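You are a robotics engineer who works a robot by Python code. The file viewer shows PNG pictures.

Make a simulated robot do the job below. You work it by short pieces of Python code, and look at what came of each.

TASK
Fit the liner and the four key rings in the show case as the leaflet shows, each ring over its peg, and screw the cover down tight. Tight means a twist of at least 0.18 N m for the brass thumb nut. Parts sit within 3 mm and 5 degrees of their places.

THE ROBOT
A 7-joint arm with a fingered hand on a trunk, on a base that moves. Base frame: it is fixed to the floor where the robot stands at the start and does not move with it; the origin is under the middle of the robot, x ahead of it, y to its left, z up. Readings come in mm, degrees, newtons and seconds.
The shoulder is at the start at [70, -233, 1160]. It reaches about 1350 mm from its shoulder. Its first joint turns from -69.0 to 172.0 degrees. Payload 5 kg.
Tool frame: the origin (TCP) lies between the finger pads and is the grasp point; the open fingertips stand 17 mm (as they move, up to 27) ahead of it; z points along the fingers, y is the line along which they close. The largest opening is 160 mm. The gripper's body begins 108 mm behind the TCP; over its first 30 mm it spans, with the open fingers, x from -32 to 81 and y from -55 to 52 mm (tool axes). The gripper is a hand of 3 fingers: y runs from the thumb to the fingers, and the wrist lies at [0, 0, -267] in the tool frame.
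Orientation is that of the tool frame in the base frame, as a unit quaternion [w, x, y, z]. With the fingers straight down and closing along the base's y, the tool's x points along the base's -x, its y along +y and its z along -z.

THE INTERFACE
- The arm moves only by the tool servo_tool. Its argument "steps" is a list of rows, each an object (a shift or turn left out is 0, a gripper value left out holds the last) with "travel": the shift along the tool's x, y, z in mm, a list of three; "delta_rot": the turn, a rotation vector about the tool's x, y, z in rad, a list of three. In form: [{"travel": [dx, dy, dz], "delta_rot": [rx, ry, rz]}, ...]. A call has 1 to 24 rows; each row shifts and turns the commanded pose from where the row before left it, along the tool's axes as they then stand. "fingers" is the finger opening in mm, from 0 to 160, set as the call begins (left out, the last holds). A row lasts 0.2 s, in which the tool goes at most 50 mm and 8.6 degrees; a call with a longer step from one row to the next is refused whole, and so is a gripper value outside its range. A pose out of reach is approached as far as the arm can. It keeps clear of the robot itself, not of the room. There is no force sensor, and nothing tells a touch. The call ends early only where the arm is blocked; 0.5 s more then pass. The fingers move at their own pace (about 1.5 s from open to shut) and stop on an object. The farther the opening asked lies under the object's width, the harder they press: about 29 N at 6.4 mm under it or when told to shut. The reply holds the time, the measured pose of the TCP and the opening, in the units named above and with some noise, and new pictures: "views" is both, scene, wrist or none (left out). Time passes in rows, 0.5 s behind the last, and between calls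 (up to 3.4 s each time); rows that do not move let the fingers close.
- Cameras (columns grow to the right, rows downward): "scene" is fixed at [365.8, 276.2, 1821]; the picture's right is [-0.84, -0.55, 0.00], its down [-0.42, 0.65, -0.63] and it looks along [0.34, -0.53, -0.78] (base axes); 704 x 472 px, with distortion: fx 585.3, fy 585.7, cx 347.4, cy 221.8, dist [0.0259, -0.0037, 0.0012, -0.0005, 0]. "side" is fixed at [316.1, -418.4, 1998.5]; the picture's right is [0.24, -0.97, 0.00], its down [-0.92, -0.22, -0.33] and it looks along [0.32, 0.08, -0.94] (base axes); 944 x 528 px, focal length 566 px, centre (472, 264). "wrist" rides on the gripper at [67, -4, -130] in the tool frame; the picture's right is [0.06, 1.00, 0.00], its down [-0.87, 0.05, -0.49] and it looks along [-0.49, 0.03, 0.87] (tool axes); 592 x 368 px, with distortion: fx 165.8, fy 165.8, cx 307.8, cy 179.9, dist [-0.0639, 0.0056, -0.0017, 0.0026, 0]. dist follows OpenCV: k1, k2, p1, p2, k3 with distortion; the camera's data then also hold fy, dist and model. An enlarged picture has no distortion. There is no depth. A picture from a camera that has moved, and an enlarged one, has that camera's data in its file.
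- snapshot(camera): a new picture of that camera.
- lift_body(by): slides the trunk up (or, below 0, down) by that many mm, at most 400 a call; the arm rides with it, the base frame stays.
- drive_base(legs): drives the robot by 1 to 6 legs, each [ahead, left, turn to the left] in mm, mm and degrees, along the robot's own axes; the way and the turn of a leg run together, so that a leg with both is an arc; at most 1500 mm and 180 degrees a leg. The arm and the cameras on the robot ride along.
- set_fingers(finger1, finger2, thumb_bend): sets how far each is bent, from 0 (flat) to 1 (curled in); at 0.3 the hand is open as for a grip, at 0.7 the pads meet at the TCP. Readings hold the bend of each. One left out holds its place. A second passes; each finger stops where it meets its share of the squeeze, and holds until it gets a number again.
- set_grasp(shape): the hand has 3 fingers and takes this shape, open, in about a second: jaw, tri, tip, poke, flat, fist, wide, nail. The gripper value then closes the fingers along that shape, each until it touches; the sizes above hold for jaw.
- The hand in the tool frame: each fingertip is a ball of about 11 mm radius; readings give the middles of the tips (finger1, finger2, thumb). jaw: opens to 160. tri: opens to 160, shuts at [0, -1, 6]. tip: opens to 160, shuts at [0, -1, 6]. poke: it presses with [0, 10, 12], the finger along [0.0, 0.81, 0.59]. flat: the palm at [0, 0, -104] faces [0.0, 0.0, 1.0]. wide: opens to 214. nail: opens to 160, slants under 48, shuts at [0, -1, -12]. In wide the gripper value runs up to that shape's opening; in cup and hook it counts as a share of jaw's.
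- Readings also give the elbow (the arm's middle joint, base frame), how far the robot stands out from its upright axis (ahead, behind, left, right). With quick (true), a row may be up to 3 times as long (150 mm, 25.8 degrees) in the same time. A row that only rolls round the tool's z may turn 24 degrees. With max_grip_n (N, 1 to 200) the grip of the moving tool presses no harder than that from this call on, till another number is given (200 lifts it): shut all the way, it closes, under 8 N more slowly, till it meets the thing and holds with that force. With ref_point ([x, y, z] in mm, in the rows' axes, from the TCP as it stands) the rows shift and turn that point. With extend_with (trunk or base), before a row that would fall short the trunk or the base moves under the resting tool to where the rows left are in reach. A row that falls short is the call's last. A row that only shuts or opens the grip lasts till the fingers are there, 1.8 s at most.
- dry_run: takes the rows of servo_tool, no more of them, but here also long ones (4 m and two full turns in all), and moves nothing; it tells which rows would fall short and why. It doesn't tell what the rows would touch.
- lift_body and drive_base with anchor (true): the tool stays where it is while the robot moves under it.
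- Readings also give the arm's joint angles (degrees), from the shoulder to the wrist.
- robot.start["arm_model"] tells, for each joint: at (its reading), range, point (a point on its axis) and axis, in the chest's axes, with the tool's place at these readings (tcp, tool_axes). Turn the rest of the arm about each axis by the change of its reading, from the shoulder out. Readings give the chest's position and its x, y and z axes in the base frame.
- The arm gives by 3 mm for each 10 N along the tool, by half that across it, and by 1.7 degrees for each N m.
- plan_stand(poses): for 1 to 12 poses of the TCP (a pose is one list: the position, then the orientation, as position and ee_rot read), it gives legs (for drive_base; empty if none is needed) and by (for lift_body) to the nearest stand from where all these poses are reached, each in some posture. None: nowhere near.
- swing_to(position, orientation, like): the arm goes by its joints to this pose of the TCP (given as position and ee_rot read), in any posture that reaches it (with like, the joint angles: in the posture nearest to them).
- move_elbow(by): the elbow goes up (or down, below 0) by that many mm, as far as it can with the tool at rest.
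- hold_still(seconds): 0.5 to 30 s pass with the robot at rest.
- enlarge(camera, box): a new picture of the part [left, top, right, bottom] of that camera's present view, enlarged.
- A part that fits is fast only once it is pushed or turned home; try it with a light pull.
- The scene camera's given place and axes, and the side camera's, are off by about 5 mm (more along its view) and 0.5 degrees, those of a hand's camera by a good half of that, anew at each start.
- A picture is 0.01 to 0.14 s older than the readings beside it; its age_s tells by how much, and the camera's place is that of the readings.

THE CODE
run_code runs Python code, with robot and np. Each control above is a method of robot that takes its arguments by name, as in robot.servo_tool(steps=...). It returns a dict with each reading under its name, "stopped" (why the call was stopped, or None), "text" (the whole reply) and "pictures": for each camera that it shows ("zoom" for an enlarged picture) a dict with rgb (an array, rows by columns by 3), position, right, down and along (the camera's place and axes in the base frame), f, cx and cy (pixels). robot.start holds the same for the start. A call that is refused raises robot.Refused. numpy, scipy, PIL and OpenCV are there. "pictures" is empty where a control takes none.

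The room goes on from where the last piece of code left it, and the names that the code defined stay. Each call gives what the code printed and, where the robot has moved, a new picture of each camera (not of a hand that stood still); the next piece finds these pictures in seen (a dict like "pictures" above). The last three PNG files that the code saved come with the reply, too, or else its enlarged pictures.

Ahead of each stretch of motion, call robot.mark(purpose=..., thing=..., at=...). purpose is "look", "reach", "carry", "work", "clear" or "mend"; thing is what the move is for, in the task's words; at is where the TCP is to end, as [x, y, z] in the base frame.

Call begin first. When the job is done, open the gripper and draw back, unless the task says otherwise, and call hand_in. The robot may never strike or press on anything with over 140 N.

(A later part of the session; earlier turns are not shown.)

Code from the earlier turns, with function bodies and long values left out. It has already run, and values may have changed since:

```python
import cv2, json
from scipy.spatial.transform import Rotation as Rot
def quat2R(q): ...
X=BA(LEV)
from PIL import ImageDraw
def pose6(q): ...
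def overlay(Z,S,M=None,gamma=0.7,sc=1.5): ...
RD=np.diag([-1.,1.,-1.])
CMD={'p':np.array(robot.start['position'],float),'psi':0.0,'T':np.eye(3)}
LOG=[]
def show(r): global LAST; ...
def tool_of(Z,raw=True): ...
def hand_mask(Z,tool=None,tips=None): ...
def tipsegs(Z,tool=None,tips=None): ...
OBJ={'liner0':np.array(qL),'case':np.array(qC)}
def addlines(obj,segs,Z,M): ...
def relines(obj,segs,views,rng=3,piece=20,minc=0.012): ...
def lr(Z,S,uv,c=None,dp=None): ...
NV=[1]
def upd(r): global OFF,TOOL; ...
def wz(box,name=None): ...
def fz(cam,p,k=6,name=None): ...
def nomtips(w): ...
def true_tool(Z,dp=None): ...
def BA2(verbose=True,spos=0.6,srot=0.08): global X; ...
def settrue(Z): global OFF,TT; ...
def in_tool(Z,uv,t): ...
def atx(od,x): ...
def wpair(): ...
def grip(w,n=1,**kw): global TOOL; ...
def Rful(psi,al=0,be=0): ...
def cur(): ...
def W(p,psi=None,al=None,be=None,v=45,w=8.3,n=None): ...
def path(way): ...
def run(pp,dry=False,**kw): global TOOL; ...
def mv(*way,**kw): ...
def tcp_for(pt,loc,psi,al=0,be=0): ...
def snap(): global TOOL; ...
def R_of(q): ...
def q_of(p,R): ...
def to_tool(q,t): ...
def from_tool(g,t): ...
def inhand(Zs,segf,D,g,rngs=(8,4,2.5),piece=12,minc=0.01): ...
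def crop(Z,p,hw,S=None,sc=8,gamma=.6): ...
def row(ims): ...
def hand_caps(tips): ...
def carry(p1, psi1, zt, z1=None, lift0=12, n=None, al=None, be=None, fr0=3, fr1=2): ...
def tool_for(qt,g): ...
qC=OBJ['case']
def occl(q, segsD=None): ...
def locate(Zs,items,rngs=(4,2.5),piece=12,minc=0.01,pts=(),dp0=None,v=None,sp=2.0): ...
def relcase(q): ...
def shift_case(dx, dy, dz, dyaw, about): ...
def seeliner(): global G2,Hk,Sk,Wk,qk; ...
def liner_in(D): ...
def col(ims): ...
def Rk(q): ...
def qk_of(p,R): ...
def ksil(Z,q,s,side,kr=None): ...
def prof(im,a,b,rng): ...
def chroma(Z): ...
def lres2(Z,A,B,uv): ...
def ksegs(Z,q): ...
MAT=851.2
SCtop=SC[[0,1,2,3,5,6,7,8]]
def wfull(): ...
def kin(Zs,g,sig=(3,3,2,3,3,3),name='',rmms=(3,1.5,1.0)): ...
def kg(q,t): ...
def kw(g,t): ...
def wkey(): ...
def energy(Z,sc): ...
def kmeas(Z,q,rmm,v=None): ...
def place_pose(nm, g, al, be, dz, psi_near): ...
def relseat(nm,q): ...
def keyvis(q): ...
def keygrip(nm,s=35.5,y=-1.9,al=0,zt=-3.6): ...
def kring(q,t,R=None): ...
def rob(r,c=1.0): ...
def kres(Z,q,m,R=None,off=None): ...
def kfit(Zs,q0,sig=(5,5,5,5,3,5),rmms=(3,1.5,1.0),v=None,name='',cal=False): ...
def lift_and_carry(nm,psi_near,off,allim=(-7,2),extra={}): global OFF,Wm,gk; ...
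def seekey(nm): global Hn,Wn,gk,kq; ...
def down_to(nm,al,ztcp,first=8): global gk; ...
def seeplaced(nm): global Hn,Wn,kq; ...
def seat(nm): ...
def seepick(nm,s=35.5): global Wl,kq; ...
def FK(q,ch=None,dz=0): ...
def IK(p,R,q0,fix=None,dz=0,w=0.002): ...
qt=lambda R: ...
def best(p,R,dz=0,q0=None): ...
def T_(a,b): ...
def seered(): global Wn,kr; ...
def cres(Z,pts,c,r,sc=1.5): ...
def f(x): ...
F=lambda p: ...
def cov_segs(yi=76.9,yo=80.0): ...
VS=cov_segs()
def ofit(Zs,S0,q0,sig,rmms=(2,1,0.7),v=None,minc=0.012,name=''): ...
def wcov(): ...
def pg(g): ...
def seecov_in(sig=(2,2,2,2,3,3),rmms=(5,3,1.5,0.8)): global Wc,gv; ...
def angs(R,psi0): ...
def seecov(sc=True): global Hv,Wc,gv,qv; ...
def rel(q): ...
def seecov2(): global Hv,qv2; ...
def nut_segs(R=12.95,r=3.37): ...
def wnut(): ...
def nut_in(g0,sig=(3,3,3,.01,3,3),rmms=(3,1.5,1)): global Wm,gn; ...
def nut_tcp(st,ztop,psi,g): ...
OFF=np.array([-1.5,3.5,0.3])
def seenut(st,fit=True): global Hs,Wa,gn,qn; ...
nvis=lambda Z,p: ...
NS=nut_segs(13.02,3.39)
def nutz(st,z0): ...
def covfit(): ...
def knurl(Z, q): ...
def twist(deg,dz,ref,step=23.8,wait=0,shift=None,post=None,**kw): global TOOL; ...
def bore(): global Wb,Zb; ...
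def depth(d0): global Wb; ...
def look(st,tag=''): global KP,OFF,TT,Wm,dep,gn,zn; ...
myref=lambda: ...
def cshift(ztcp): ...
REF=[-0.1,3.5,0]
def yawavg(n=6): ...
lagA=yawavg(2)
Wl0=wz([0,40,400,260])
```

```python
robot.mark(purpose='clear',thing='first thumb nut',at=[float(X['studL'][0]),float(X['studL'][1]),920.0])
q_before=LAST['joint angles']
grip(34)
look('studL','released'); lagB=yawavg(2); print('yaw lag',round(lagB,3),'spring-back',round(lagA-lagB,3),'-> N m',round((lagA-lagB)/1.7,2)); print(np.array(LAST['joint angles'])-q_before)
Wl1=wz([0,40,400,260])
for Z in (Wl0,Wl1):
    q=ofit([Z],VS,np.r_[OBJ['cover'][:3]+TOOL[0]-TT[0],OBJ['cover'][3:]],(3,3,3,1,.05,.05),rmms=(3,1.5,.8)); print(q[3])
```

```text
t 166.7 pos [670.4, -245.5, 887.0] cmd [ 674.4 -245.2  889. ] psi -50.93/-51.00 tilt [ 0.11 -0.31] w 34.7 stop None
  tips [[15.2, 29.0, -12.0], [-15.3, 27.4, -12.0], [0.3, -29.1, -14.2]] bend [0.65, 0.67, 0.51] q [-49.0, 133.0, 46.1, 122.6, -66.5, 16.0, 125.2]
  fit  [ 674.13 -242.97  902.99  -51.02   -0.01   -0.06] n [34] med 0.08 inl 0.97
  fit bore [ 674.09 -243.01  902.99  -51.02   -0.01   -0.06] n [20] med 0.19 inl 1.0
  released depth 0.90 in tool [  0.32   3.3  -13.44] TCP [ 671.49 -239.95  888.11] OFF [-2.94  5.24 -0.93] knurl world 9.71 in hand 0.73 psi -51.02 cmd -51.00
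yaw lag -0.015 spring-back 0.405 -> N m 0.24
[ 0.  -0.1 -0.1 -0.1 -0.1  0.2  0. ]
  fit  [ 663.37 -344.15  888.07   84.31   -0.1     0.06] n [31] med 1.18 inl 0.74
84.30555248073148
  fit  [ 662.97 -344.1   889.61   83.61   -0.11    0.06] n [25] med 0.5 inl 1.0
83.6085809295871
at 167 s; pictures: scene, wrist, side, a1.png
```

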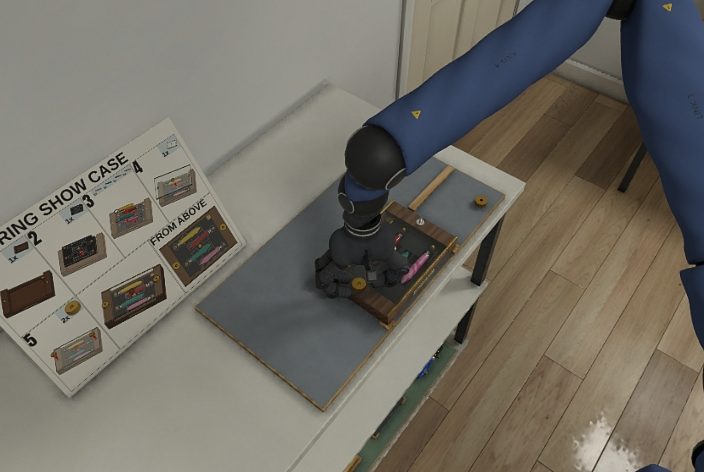

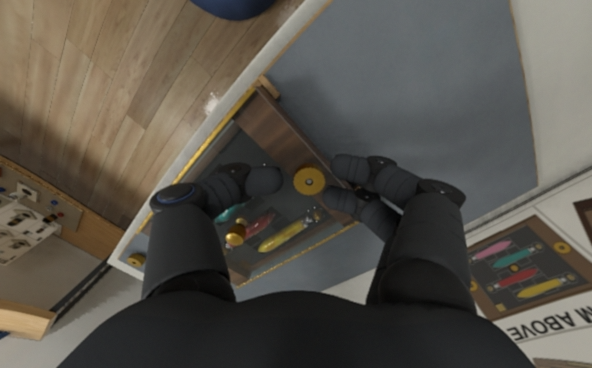

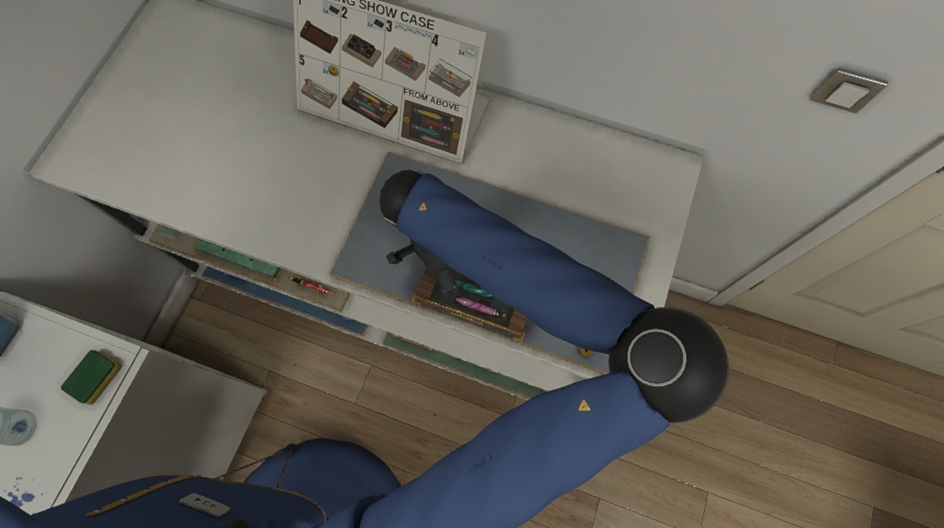

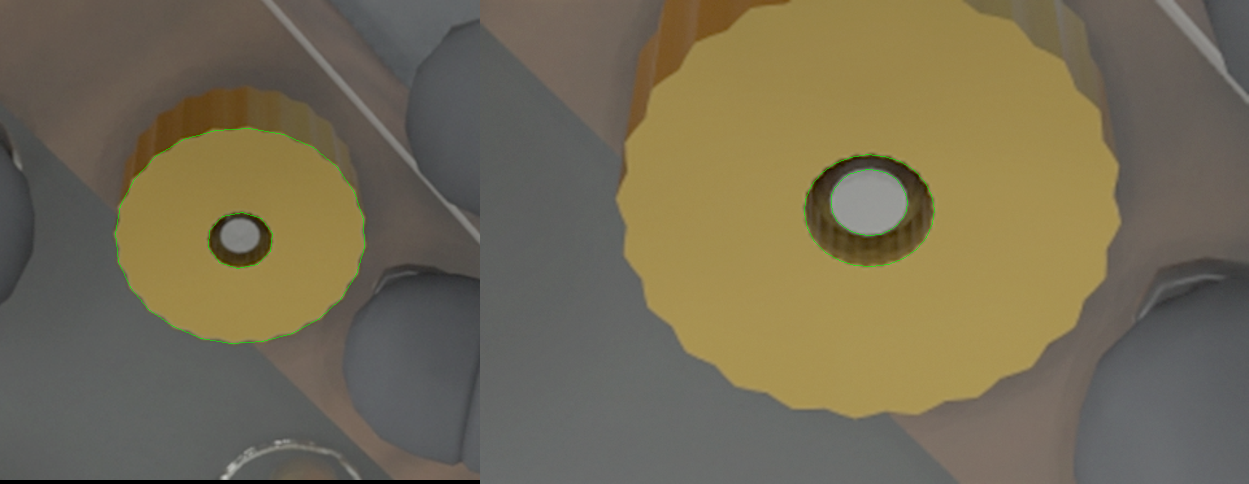

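```python
robot.mark(purpose='work',thing='first thumb nut',at=[float(X['studL'][0]),float(X['studL'][1]),888.0])
r=twist(30,0.0,REF,step=7.5,shift=cshift(887.6),wait=2,fingers=4,max_grip_n=29)
look('studL','snug'); lagA=yawavg(2); print('yaw lag',round(lagA,3))
```

```text
t 168.5 pos [669.0, -240.8, 886.1] cmd [ 674.2 -242.6  888.5] psi -80.92/-81.00 tilt [ 0.09 -0.07] w 14.1 stop None
  tips [[15.0, 14.4, -13.1], [-15.2, 18.0, -11.9], [-1.1, -18.7, -14.8]] bend [0.73, 0.72, 0.57] q [-49.6, 132.8, 46.9, 122.6, -66.7, 15.7, 155.4]
  fit  [ 674.35 -242.7   898.03  -80.82    8.9     0.14] n [16] med 0.38 inl 0.81
  fit bore [ 674.36 -242.64  898.03  -80.82    8.9     0.14] n [10] med 1.24 inl 0.8
  snug depth -0.70 in tool [ -2.59   2.12 -10.93] TCP [ 671.35 -235.36  889.01] OFF [-2.83  7.26  0.47] knurl world 4.27 in hand 10.09 psi -80.82 cmd -81.00
yaw lag 0.182
at 168 s; pictures: scene, wrist, side, a1.png
```

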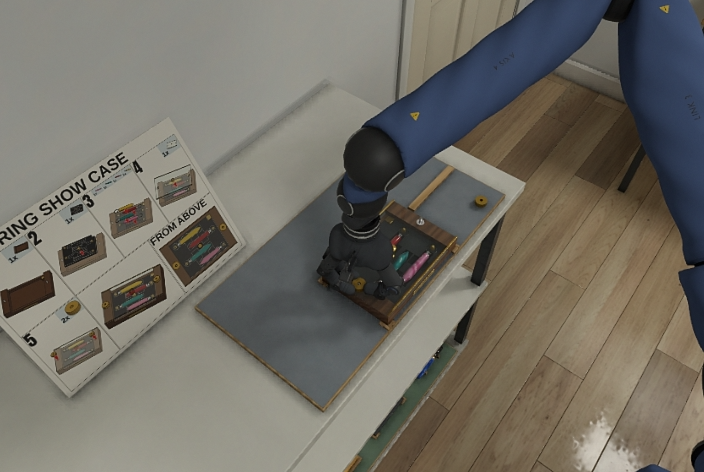

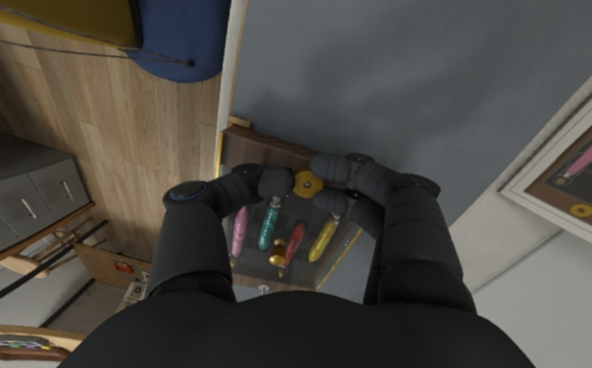

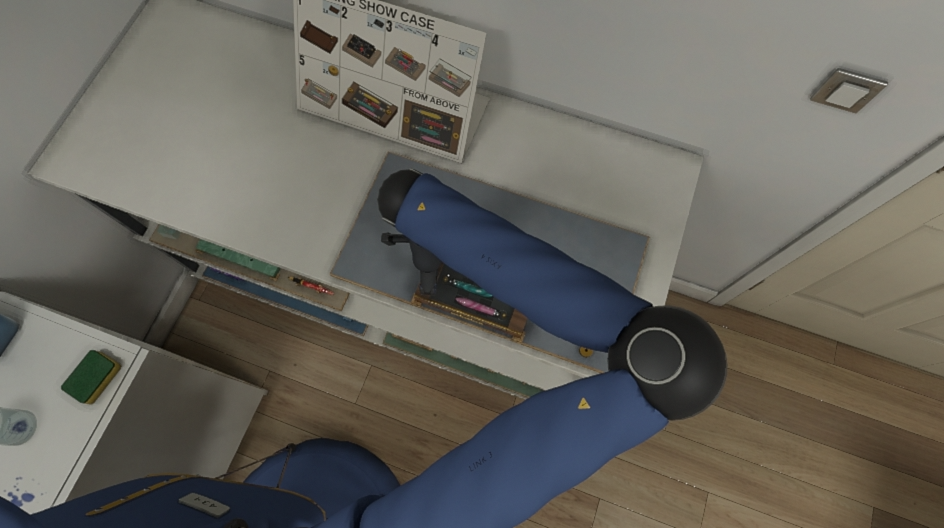

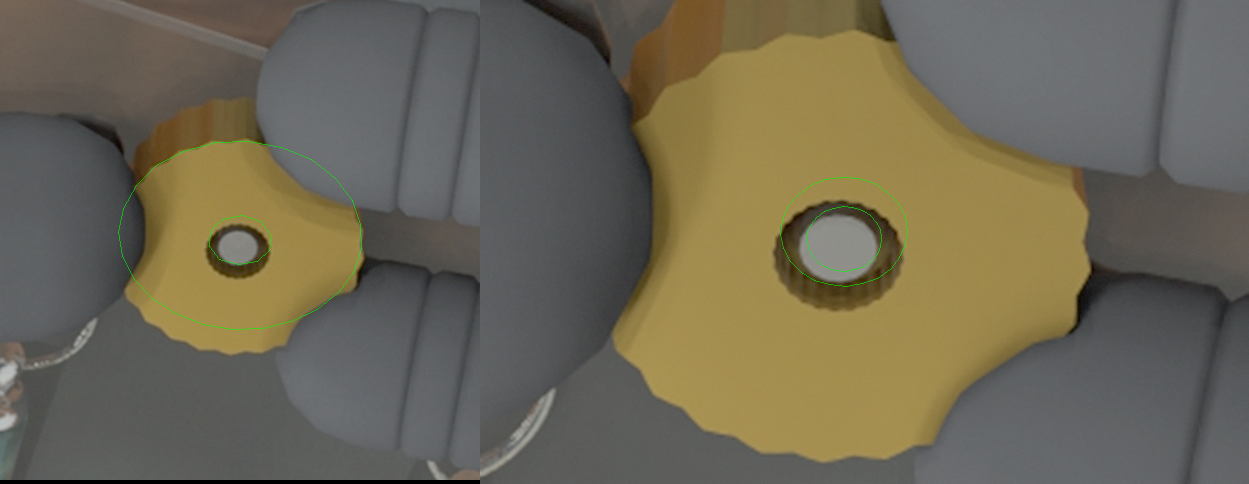

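```python
gn=(np.array([-2.2,1.7,-13.8]),RD.T); dep=0.9
look('studL','snug'); qA=np.array(LAST['joint angles']); TA=TOOL; gA=gn[0].copy()
WA=wz([100,20,450,300])
robot.mark(purpose='clear',thing='first thumb nut',at=[float(X['studL'][0]),float(X['studL'][1]),920.0])
grip(34)
gn=(np.array([-0.1,2.6,-13.8]),RD.T); dep=0.9
look('studL','released'); lagB=yawavg(2); print('yaw lag',round(lagB,3),'spring-back',round(lagA-lagB,3),'-> N m',round((lagA-lagB)/1.7,2)); print(np.array(LAST['joint angles'])-qA, gn[0]-gA)
print(np.degrees(Rot.from_matrix(TOOL[1]@TA[1].T).as_rotvec()).round(3))
```

```text
fit  [ 673.91 -241.86  901.99  -80.82    0.06   -0.17] n [26] med 0.1 inl 1.0
  fit bore [ 673.86 -241.86  901.99  -80.82    0.06   -0.17] n [20] med 0.2 inl 1.0
  snug depth 0.76 in tool [ -1.69   1.83 -14.89] TCP [ 671.79 -236.2   886.52] OFF [-2.38  6.41 -2.02] knurl world 9.31 in hand 0.13 psi -80.82 cmd -81.00
t 169.8 pos [670.3, -243.7, 886.5] cmd [ 674.2 -242.6  888.5] psi -81.08/-81.00 tilt [0.07 0.09] w 34.2 stop None
  tips [[15.0, 29.0, -11.9], [-15.1, 28.7, -11.7], [-0.2, -29.1, -13.8]] bend [0.66, 0.66, 0.51] q [-49.6, 132.7, 46.9, 122.5, -66.8, 15.8, 155.4]
  fit  [ 673.33 -241.78  901.71  -81.04    0.05   -0.03] n [34] med 0.04 inl 1.0
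  fit bore [ 673.28 -241.8   901.71  -81.04    0.05   -0.03] n [20] med 0.19 inl 1.0
  released depth 0.90 in tool [  0.18   2.15 -14.19] TCP [ 671.74 -238.06  887.36] OFF [-2.44  4.55 -1.17] knurl world 9.67 in hand 0.71 psi -81.04 cmd -81.00
yaw lag -0.044 spring-back 0.226 -> N m 0.13
[ 0.  -0.1  0.  -0.1 -0.1  0.1  0. ] [1.871 0.324 0.698]
[ 0.12   0.12  -0.226]
at 170 s; pictures: scene, wrist, side, a1.png
```

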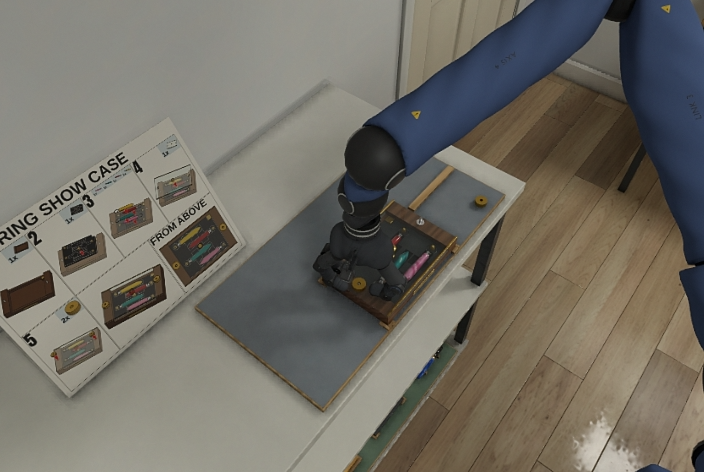

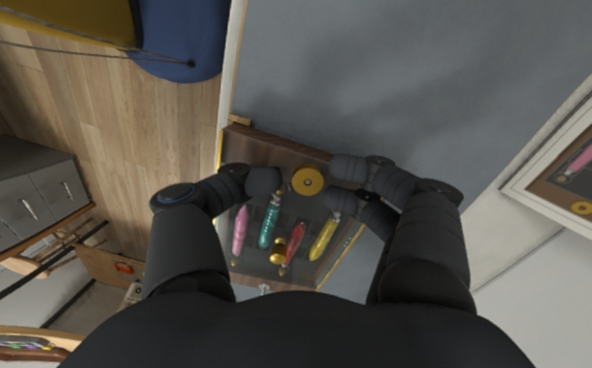

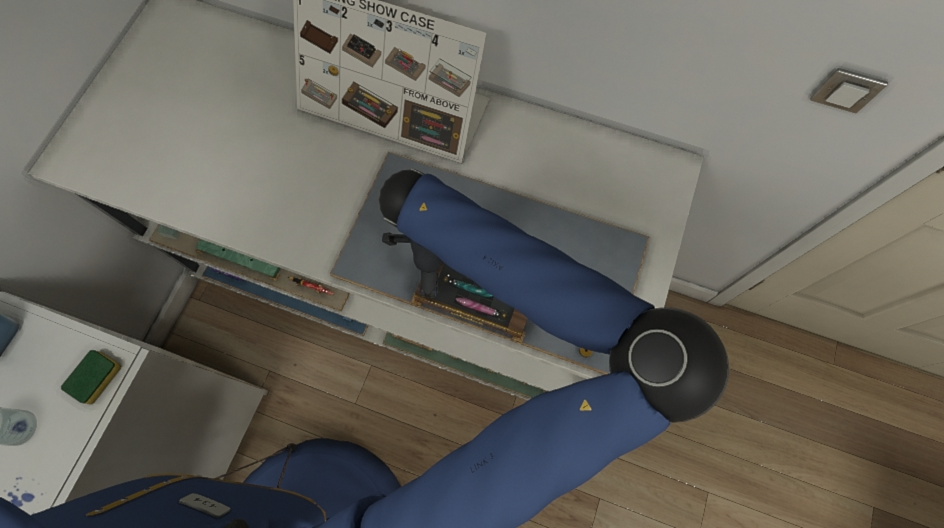

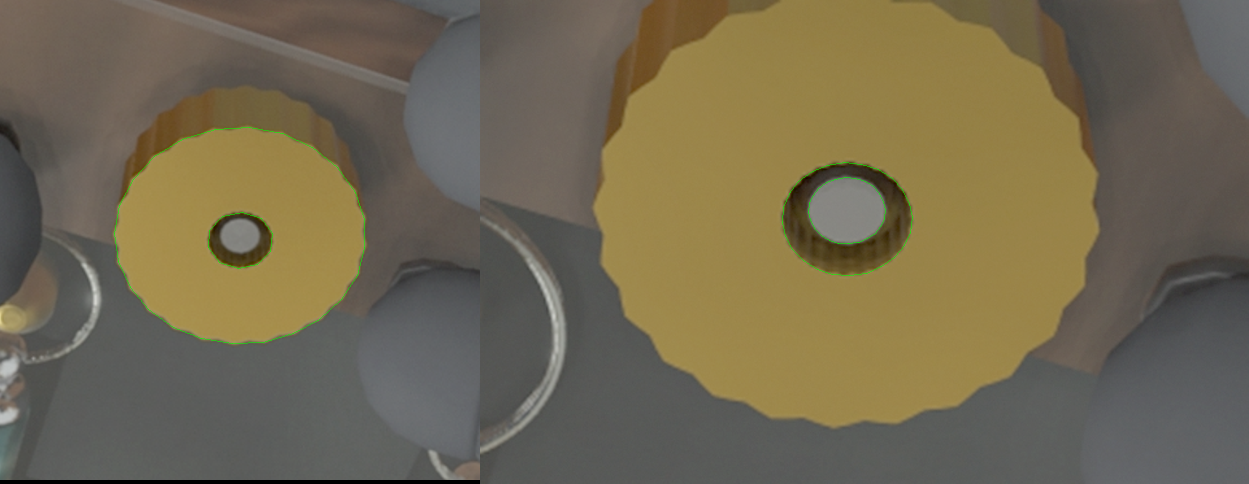

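```python
for c,r in LOG[-24:]:
    if 'pictures' not in r or 'wrist' not in r['pictures']: continue
    t=tool_of(r['pictures']['wrist']); p_,R_,_=FK(r['joint angles'],r)
    d=np.degrees(Rot.from_matrix(R_.T@t[1]).as_rotvec()); d2=np.degrees(Rot.from_matrix(R_.T@quat2R(r['ee_rot'])).as_rotvec())
    Rc=Rful(c['psi'],c['al'],c['be']); d3=np.degrees(Rot.from_matrix(Rc.T@t[1]).as_rotvec())
    print(r['t'],'psi %7.1f'%c['psi'],'w %4.1f'%r['width'],'cam-FK',d.round(2),'read-FK',d2.round(2),'cam-cmd',d3.round(2),'pos-FK',(R_.T@(np.array(r['position'])-p_)).round(1))
```

```text
115.8 psi   178.0 w 29.7 cam-FK [ 0.35 -0.26 -0.07] read-FK [ 0.44 -0.23  0.02] cam-cmd [-0.2   0.08 -0.02] pos-FK [3.3 4.1 6.4]
116.7 psi   178.0 w 21.4 cam-FK [ 0.28 -0.23 -0.09] read-FK [ 0.34 -0.21  0.1 ] cam-cmd [-0.17  0.1  -0.01] pos-FK [3.7 4.3 5.9]
117.6 psi   178.0 w 17.8 cam-FK [ 0.39 -0.26  0.02] read-FK [ 0.27 -0.05  0.18] cam-cmd [0.   0.02 0.02] pos-FK [3.  5.2 5.8]
121.0 psi   232.0 w 17.7 cam-FK [ 0.45 -0.   -0.1 ] read-FK [ 0.35  0.16 -0.18] cam-cmd [-0.06 -0.36  0.13] pos-FK [-1.9  6.1  3.5]
122.1 psi   232.0 w 17.7 cam-FK [0.29 0.04 0.02] read-FK [0.39 0.21 0.03] cam-cmd [-0.2  -0.22  0.3 ] pos-FK [-2.9  5.5  4.4]
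122.9 psi   232.0 w 17.7 cam-FK [ 0.36  0.07 -0.02] read-FK [ 0.44  0.2  -0.  ] cam-cmd [-0.18 -0.18  0.28] pos-FK [-2.6  4.7  5.3]
123.5 psi   232.0 w 17.8 cam-FK [ 0.34  0.21 -0.1 ] read-FK [ 0.47  0.24 -0.02] cam-cmd [-0.23 -0.08  0.23] pos-FK [-2.6  4.   3.5]
125.3 psi    91.0 w 16.9 cam-FK [-0.16 -0.48 -0.15] read-FK [-0.11 -0.34 -0.06] cam-cmd [-0.13 -0.21  0.18] pos-FK [ 5.5 -3.1  3.2]
127.5 psi   -87.0 w 16.8 cam-FK [ 0.1   0.32 -0.07] read-FK [0.23 0.32 0.09] cam-cmd [-0.13 -0.    0.25] pos-FK [-5.4  1.   3.4]
132.1 psi   235.0 w 28.0 cam-FK [ 0.37  0.08 -0.11] read-FK [ 0.39  0.25 -0.08] cam-cmd [-0.07 -0.07 -0.06] pos-FK [-2.4  4.7  2.8]
136.1 psi   -87.0 w 13.8 cam-FK [ 0.07  0.22 -0.16] read-FK [0.11 0.56 0.03] cam-cmd [-0.05 -0.18  0.37] pos-FK [-4.6  2.5  4.7]
140.7 psi   235.0 w 34.5 cam-FK [0.39 0.13 0.  ] read-FK [0.35 0.2  0.14] cam-cmd [ 0.04 -0.08 -0.06] pos-FK [-2.3  4.9  4. ]
144.7 psi   -87.0 w 15.9 cam-FK [0.14 0.33 0.01] read-FK [0.11 0.36 0.14] cam-cmd [-0.13 -0.03  0.11] pos-FK [-5.6  3.   4.5]
149.3 psi   235.0 w 33.6 cam-FK [ 0.39 -0.    0.02] read-FK [0.38 0.15 0.01] cam-cmd [ 0.12 -0.35 -0.17] pos-FK [-4.   5.7  3.8]
154.1 psi   -87.0 w 15.4 cam-FK [ 0.18  0.25 -0.01] read-FK [0.21 0.26 0.09] cam-cmd [-0.19 -0.02  0.15] pos-FK [-5.3  2.6  4.9]
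158.7 psi   235.0 w 33.4 cam-FK [ 0.46  0.19 -0.12] read-FK [0.38 0.21 0.02] cam-cmd [ 0.08 -0.02 -0.07] pos-FK [-0.9  3.1  3.9]
161.3 psi   116.0 w 16.1 cam-FK [-0.01 -0.48  0.02] read-FK [-0.02 -0.41  0.15] cam-cmd [0.03 0.18 0.29] pos-FK [6.7 1.1 5.1]
162.3 psi    61.0 w 15.6 cam-FK [-0.21 -0.35 -0.  ] read-FK [-0.27 -0.42  0.06] cam-cmd [ 0.17 -0.13  0.37] pos-FK [ 3.6 -5.2  3. ]
163.5 psi    -9.0 w 15.5 cam-FK [-0.37  0.16  0.06] read-FK [-0.24  0.16 -0.01] cam-cmd [-0.02 -0.01  0.14] pos-FK [-3.  -3.5  2.6]
164.7 psi   -39.0 w 13.8 cam-FK [-0.04  0.31  0.06] read-FK [-0.    0.38 -0.02] cam-cmd [ 0.14 -0.25 -0.39] pos-FK [-5.1 -2.7  5. ]
165.4 psi   -51.0 w 14.2 cam-FK [ 0.02  0.26 -0.03] read-FK [0.08 0.42 0.03] cam-cmd [ 0.16 -0.51 -0.39] pos-FK [-6.3 -1.7  5. ]
166.7 psi   -51.0 w 34.7 cam-FK [-0.22  0.31  0.13] read-FK [-0.23  0.31  0.04] cam-cmd [ 0.12 -0.31  0.02] pos-FK [-6.5 -0.7  4.8]
168.5 psi   -81.0 w 14.1 cam-FK [ 0.07  0.32 -0.1 ] read-FK [ 0.12  0.39 -0.  ] cam-cmd [-0.12 -0.16 -0.18] pos-FK [-4.3  1.4  4. ]
169.8 psi   -81.0 w 34.2 cam-FK [ 0.11  0.41 -0.09] read-FK [ 0.05  0.5  -0.05] cam-cmd [-0.02 -0.02  0.04] pos-FK [-5.8  2.6  4.3]
at 170 s; pictures: none, as the robot has not moved
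```

```python
def tighten(segs,ref,shift=None,wait=0,**kw):
    global TOOL
    R=Rful(CMD['psi'],CMD['al'],CMD['be']); rows=[]
    if shift is not None: rows.append({'travel':[float(v) for v in shift]}); CMD['p']=CMD['p']+R@np.array(shift,float)
    c=CMD['p']+R@np.array(ref,float); deg=sum(segs)
    rows+=[{'travel':[0,0,0]}]*wait+[{'travel':[0,0,0],'delta_rot':[0,0,float(np.radians(d))]} for d in segs]
    r=robot.servo_tool(steps=rows,ref_point=[float(v) for v in ref],views='wrist',**kw)
    CMD['psi']-=deg; CMD['p']=c-Rful(CMD['psi'],CMD['al'],CMD['be'])@np.array(ref,float)
    show(r); NV[0]+=1; TOOL=tool_of(r['pictures']['wrist'])
    if r['stopped']: print('STOPPED',r['text'])
    return r
def lagz():
    p_,R_,_=FK(LAST['joint angles'],LAST); Rc=Rful(CMD['psi'],CMD['al'],CMD['be'])
    print('  lag about z: camera %.2f  joints %.2f'%tuple(-np.degrees(Rot.from_matrix(Rc.T@R).as_rotvec())[2] for R in(TOOL[1],R_)),'j7',LAST['joint angles'][6])
robot.mark(purpose='work',thing='first thumb nut',at=[float(X['studL'][0]),float(X['studL'][1]),888.0])
r=twist(-40,-0.5,[0.1,3.3,0],step=20); look('studL','back'); lagz()
r=tighten([5,5,4,3,2,1,.6,.5,.5,.4,.4],REF,shift=cshift(887.9),wait=2,fingers=0,max_grip_n=200)
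gn=(np.array([-1.8,2.0,-13.8]),RD.T); dep=0.9
look('studL','loaded'); lagz(); qA=np.array(LAST['joint angles']); gA=gn[0].copy()
```

```text
t 170.6 pos [672.0, -245.2, 887.8] cmd [ 675.3 -244.6  889. ] psi -40.86/-41.00 tilt [ 0.17 -0.19] w 34.8 stop None
  tips [[14.8, 28.2, -12.0], [-15.1, 28.7, -11.7], [-0.2, -29.1, -13.8]] bend [0.66, 0.66, 0.52] q [-48.1, 133.6, 44.7, 122.5, -65.2, 16.1, 115.3]
  fit  [ 674.63 -243.2   901.87  -40.86   -0.02    0.09] n [34] med 0.11 inl 0.97
  fit bore [ 674.59 -243.24  901.87  -40.86   -0.02    0.09] n [20] med 0.15 inl 1.0
  back depth 0.88 in tool [ -0.17   1.34 -13.17] TCP [ 672.9  -238.52  888.36] OFF [-2.43  6.04 -0.68] knurl world 10.50 in hand 6.36 psi -40.86 cmd -41.00
  lag about z: camera 0.14  joints 0.11 j7 115.3
t 173.7 pos [671.2, -244.0, 885.4] cmd [ 673.9 -244.3  888.6] psi -63.09/-63.40 tilt [-0.04  0.16] w 14.4 stop None
  tips [[14.6, 16.3, -11.5], [-15.5, 16.9, -12.0], [-0.6, -18.4, -15.2]] bend [0.72, 0.72, 0.57] q [-49.1, 132.9, 46.0, 122.6, -66.0, 16.0, 137.4]
  fit  [ 674.64 -242.54  901.5   -63.02   -0.06    0.  ] n [25] med 0.09 inl 1.0
  fit bore [ 674.6  -242.57  901.5   -63.02   -0.06    0.  ] n [20] med 0.13 inl 1.0
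  loaded depth 0.74 in tool [ -0.49   2.25 -14.85] TCP [ 671.59 -238.16  886.54] OFF [-2.29  6.15 -2.03] knurl world 9.12 in hand 12.14 psi -63.02 cmd -63.40
  lag about z: camera 0.38  joints 0.34 j7 137.4
at 174 s; pictures: scene, wrist, side, a1.png
```

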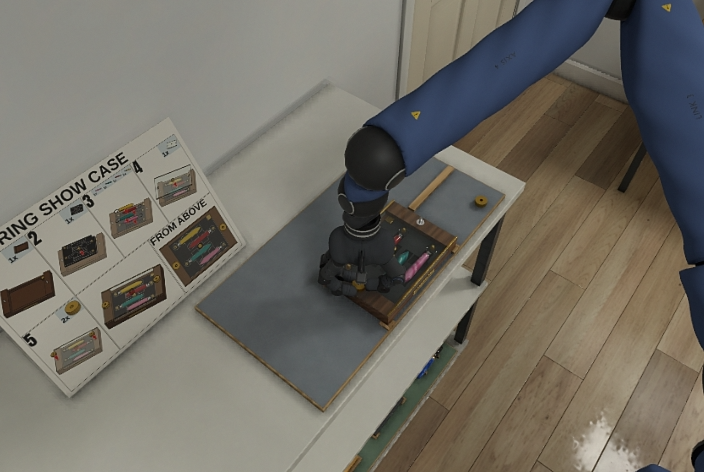

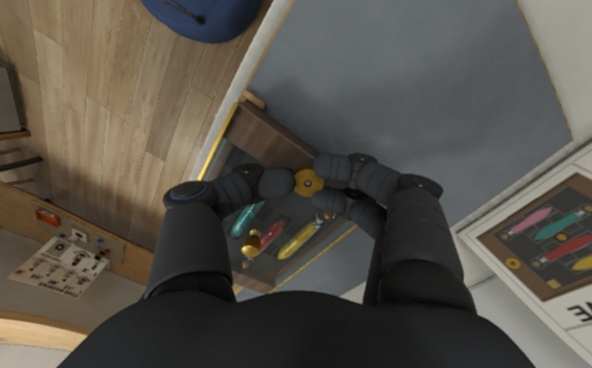

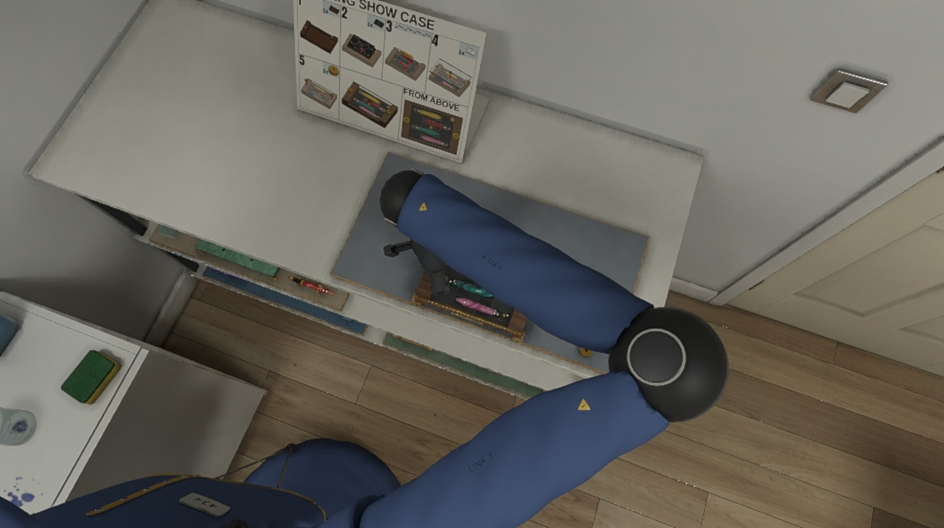

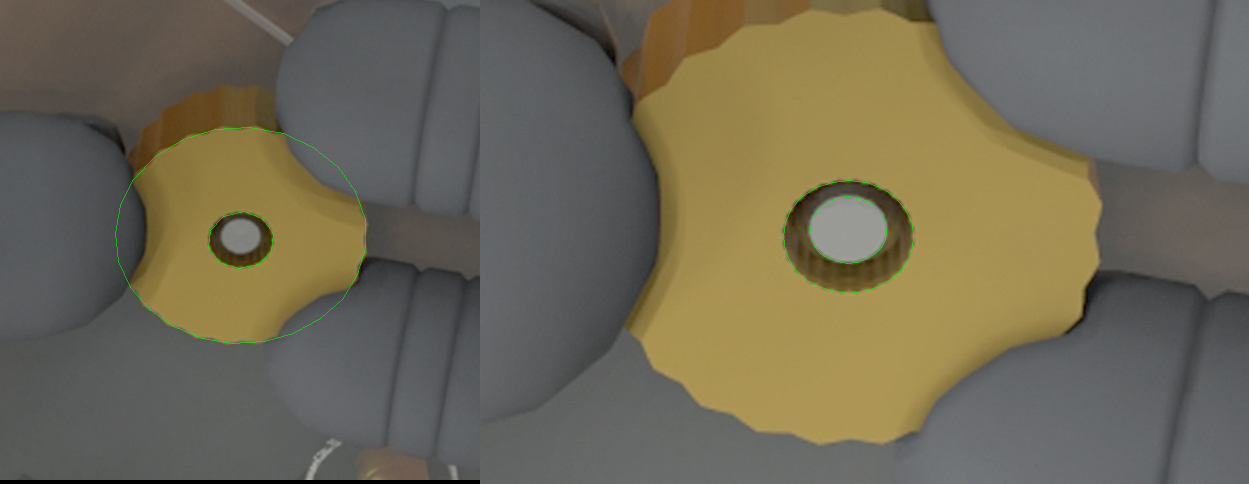

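```python
robot.mark(purpose='clear',thing='first thumb nut',at=[float(X['studL'][0]),float(X['studL'][1]),920.0])
TA=TOOL; WA=wz([130,60,450,290]); WA['tool']=TOOL
grip(34)
gn=(np.array([-0.1,2.4,-13.8]),RD.T); dep=0.9
look('studL','released'); lagz(); print(np.array(LAST['joint angles'])-qA, gn[0]-gA)
WB=wz([130,60,450,290])
def imgrot(WA,WB):
    # turn of the camera between two wrist pictures, from the room's texture
    g=lambda Z:cv2.cvtColor(Z['rgb'],cv2.COLOR_RGB2GRAY)
    a,b=g(WA),g(WB); m=(~(hand_mask(WA)>0)&~(hand_mask(WB)>0)).astype(np.uint8); m=cv2.erode(m,np.ones((21,21),np.uint8))
    p0=cv2.goodFeaturesToTrack(a,300,0.01,6,mask=m); p1,st,_=cv2.calcOpticalFlowPyrLK(a,b,p0,None,winSize=(15,15),maxLevel=1)
    p0,p1=p0[st[:,0]==1,0],p1[st[:,0]==1,0]; print(len(p0)); return p0,p1
p0,p1=imgrot(WA,WB)
I=overlay(WA,[],sc=2); d=ImageDraw.Draw(I)
for a,b in zip(p0,p1): d.line([tuple(a*2),tuple(a*2+(b-a)*20)],fill=(0,255,0))
I.save('a2.png')
```

```text
t 175.1 pos [670.8, -245.2, 887.3] cmd [ 673.9 -244.3  888.6] psi -63.44/-63.40 tilt [-0.04  0.16] w 34.7 stop None
  tips [[14.7, 28.2, -12.1], [-15.3, 28.3, -12.1], [0.4, -29.9, -13.0]] bend [0.66, 0.66, 0.52] q [-49.0, 132.8, 46.0, 122.5, -66.1, 16.0, 137.6]
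  fit  [ 675.16 -243.19  902.72  -63.44    0.07   -0.12] n [34] med 0.06 inl 1.0
  fit bore [ 675.11 -243.21  902.72  -63.44    0.07   -0.12] n [20] med 0.18 inl 1.0
  released depth 0.80 in tool [  0.16   2.88 -14.57] TCP [ 671.33 -238.97  886.88] OFF [-2.55  5.34 -1.7 ] knurl world 9.41 in hand 12.85 psi -63.44 cmd -63.40
  lag about z: camera -0.04  joints -0.05 j7 137.6
[ 0.1 -0.1  0.  -0.1 -0.1  0.   0.2] [0.65  0.624 0.276]
107
at 175 s; pictures: scene, wrist, side, a1.png, a2.png
```

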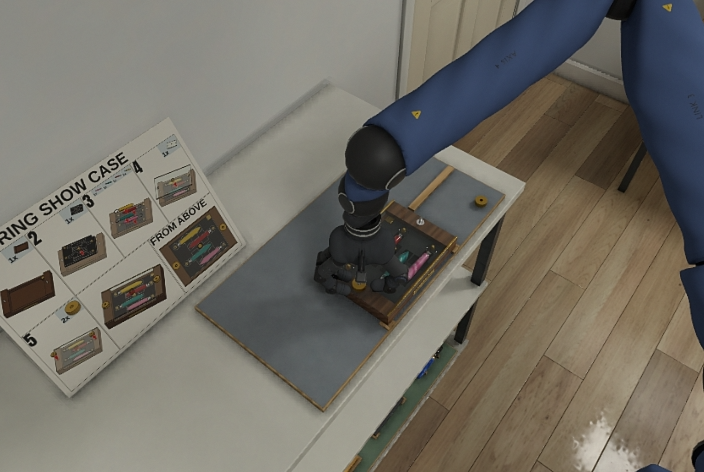

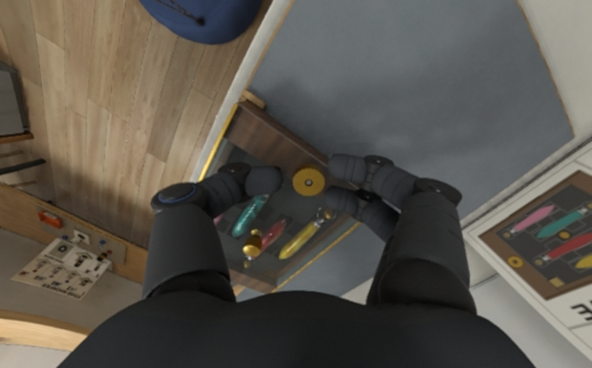

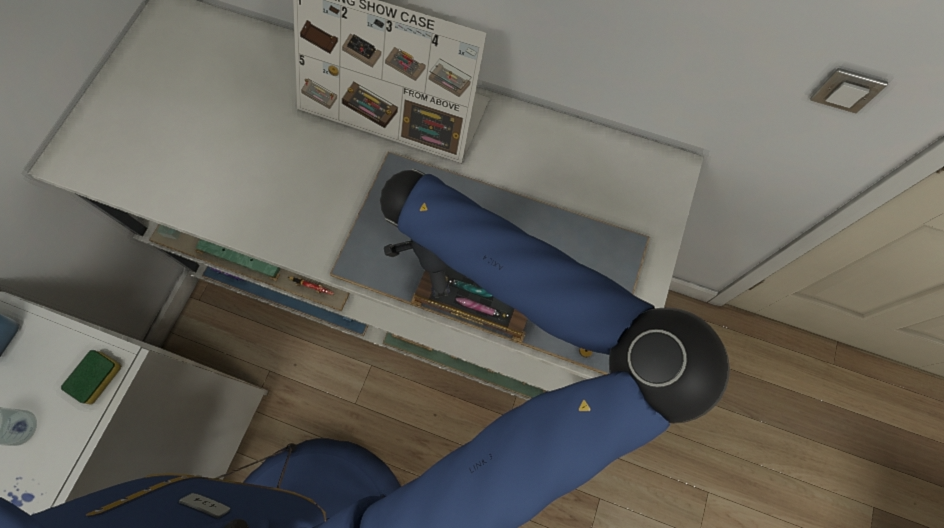

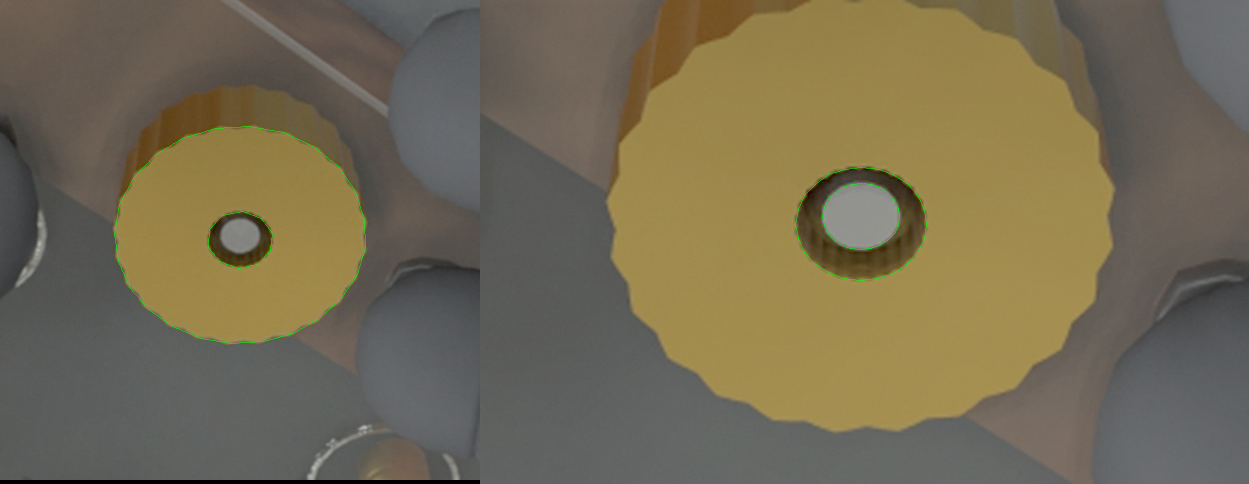

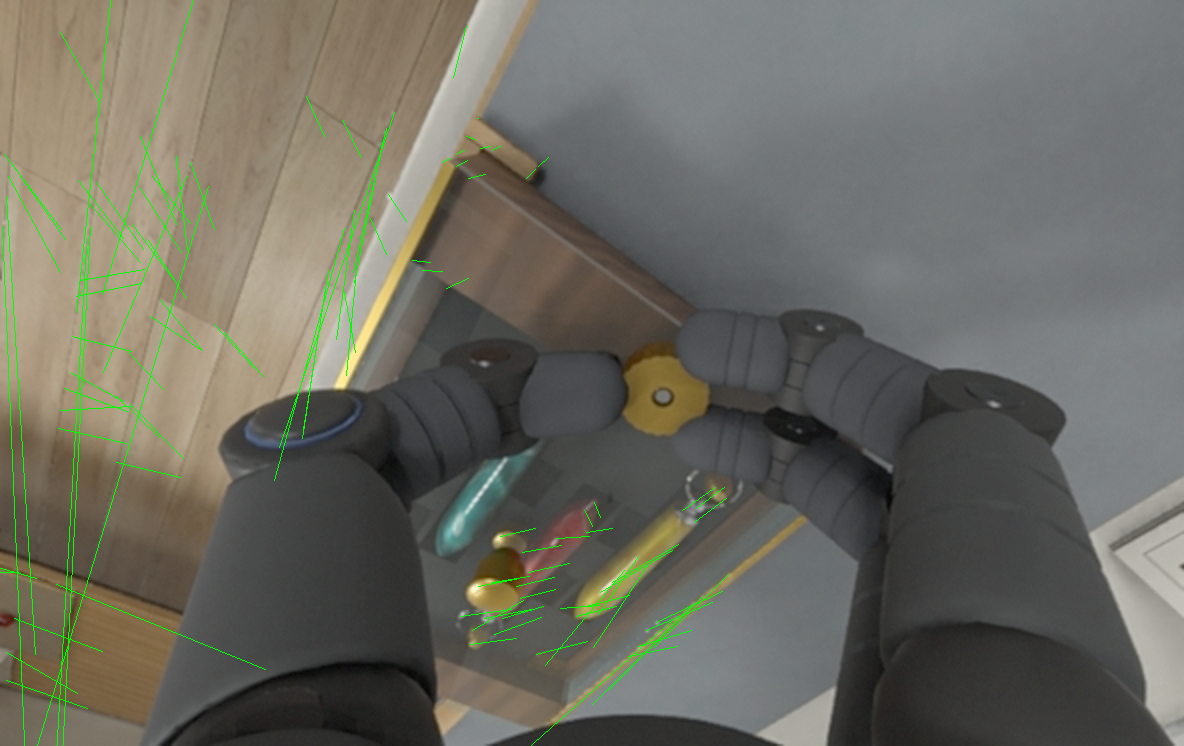

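```python
pc=CMD['p']+OFF
mv(W(pc+[0,0,12],n=1),W(pc+[0,0,34],n=1))
pn=tcp_for(np.r_[X['nut2'][:2],MAT+0.4],[0,2.3,0],190,0)
robot.mark(purpose='reach',thing='second thumb nut',at=[float(v) for v in pn])
OFF=np.array([-3.8,0.0,0.8])
pp=carry(pn+[0,0,22],190,924,lift0=0,al=0,be=0,fr0=1,fr1=2,n=15)
print(np.round(pp,1))
if 'every row' in run(pp,dry=True)['text']:
    try: run(pp,fingers=32,max_grip_n=10)
    except robot.Refused as e:
        print('refused',e); run(pp,fingers=32,max_grip_n=10,quick=True)
    Wa=[wz([0,20,260,240]),wnut()]
    locate(Wa[:1],[(qC,SCtop),(OBJ['cover'],VS)],dp0=np.r_[CMD['p']+OFF-TOOL[0],0,0,0],rngs=(8,5,3,2))
    Wa[1]['dp']=Wa[0]['dp']
    qa=ofit([Wa[1]],NS,np.r_[X['nut2'],0,0,0],(3,3,1,.01,.01,.01),rmms=(3,1.5,1),name='n2 wrist')
    overlay(Wa[1],pose6(qa)(NS),sc=2,gamma=.7).save('a1.png')
```

```text
t 176.0 pos [669.8, -244.1, 920.6] cmd [ 673.9 -244.3  922.6] psi -63.44/-63.40 tilt [0.12 0.19] w 35.0 stop None
  tips [[14.7, 28.2, -12.1], [-15.3, 27.1, -12.4], [0.4, -29.9, -13.0]] bend [0.66, 0.66, 0.52] q [-46.4, 132.6, 47.1, 122.4, -68.1, 19.0, 137.2]
  cam-tool [ 673.2 -244.6  920.9] off [-0.7 -0.3 -1.7]
[[ 672.5 -249.2  923.2  -46.5    0.     0. ]
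 [ 668.7 -262.9  923.2  -29.6    0.     0. ]
 [ 662.8 -284.   923.2  -12.7    0.     0. ]
 [ 655.3 -311.   923.2    4.2    0.     0. ]
 [ 646.5 -342.3  923.2   21.1    0.     0. ]
 [ 637.  -376.6  923.2   38.     0.     0. ]
 [ 627.  -412.4  923.2   54.9    0.     0. ]
 [ 617.  -448.2  923.2   71.7    0.     0. ]
 [ 607.4 -482.5  923.2   88.6    0.     0. ]
 [ 598.7 -513.8  923.2  105.5    0.     0. ]
 [ 591.2 -540.8  923.2  122.4    0.     0. ]
 [ 585.3 -561.9  923.2  139.3    0.     0. ]
 [ 581.5 -575.6  923.2  156.2    0.     0. ]
 [ 580.1 -580.5  898.   173.1    0.     0. ]
 [ 580.1 -580.5  872.8  190.     0.     0. ]]
every row is in reach
fingertips at the last pose, as now bent (base frame): [[595.0, -605.0, 884.0], [565.0, -609.0, 884.0], [570.0, -552.0, 885.0]]
refused row 1 steps farther than a row can; nothing moved
t 180.1 pos [576.7, -580.6, 871.5] cmd [ 580.1 -580.5  872.8] psi -170.24/190.00 tilt [-0.12  0.1 ] w 31.0 stop None
  tips [[15.1, 26.2, -11.8], [-14.6, 26.3, -11.9], [-0.5, -28.2, -12.7]] bend [0.67, 0.67, 0.52] q [-5.1, 117.1, -9.7, 119.6, -63.5, 15.8, -151.6]
  cam-tool [ 577.1 -580.7  872.2] off [-3.  -0.2 -0.6]
  locate n 52 med 0.16 inl 0.92 dp [ 0.44 -0.43 -0.04] [-0.1  -0.28  0.24]
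  TRUE [ 578.26 -581.65  871.84] psi -170.00 tilt [ 0.05 -0.11] OFF [-1.84 -1.16 -0.96]
  fit n2 wrist [ 577.15 -582.95  864.96    0.     -0.     -0.  ] n [34] med 0.15 inl 0.97
at 180 s; pictures: scene, wrist, side, a1.png
```

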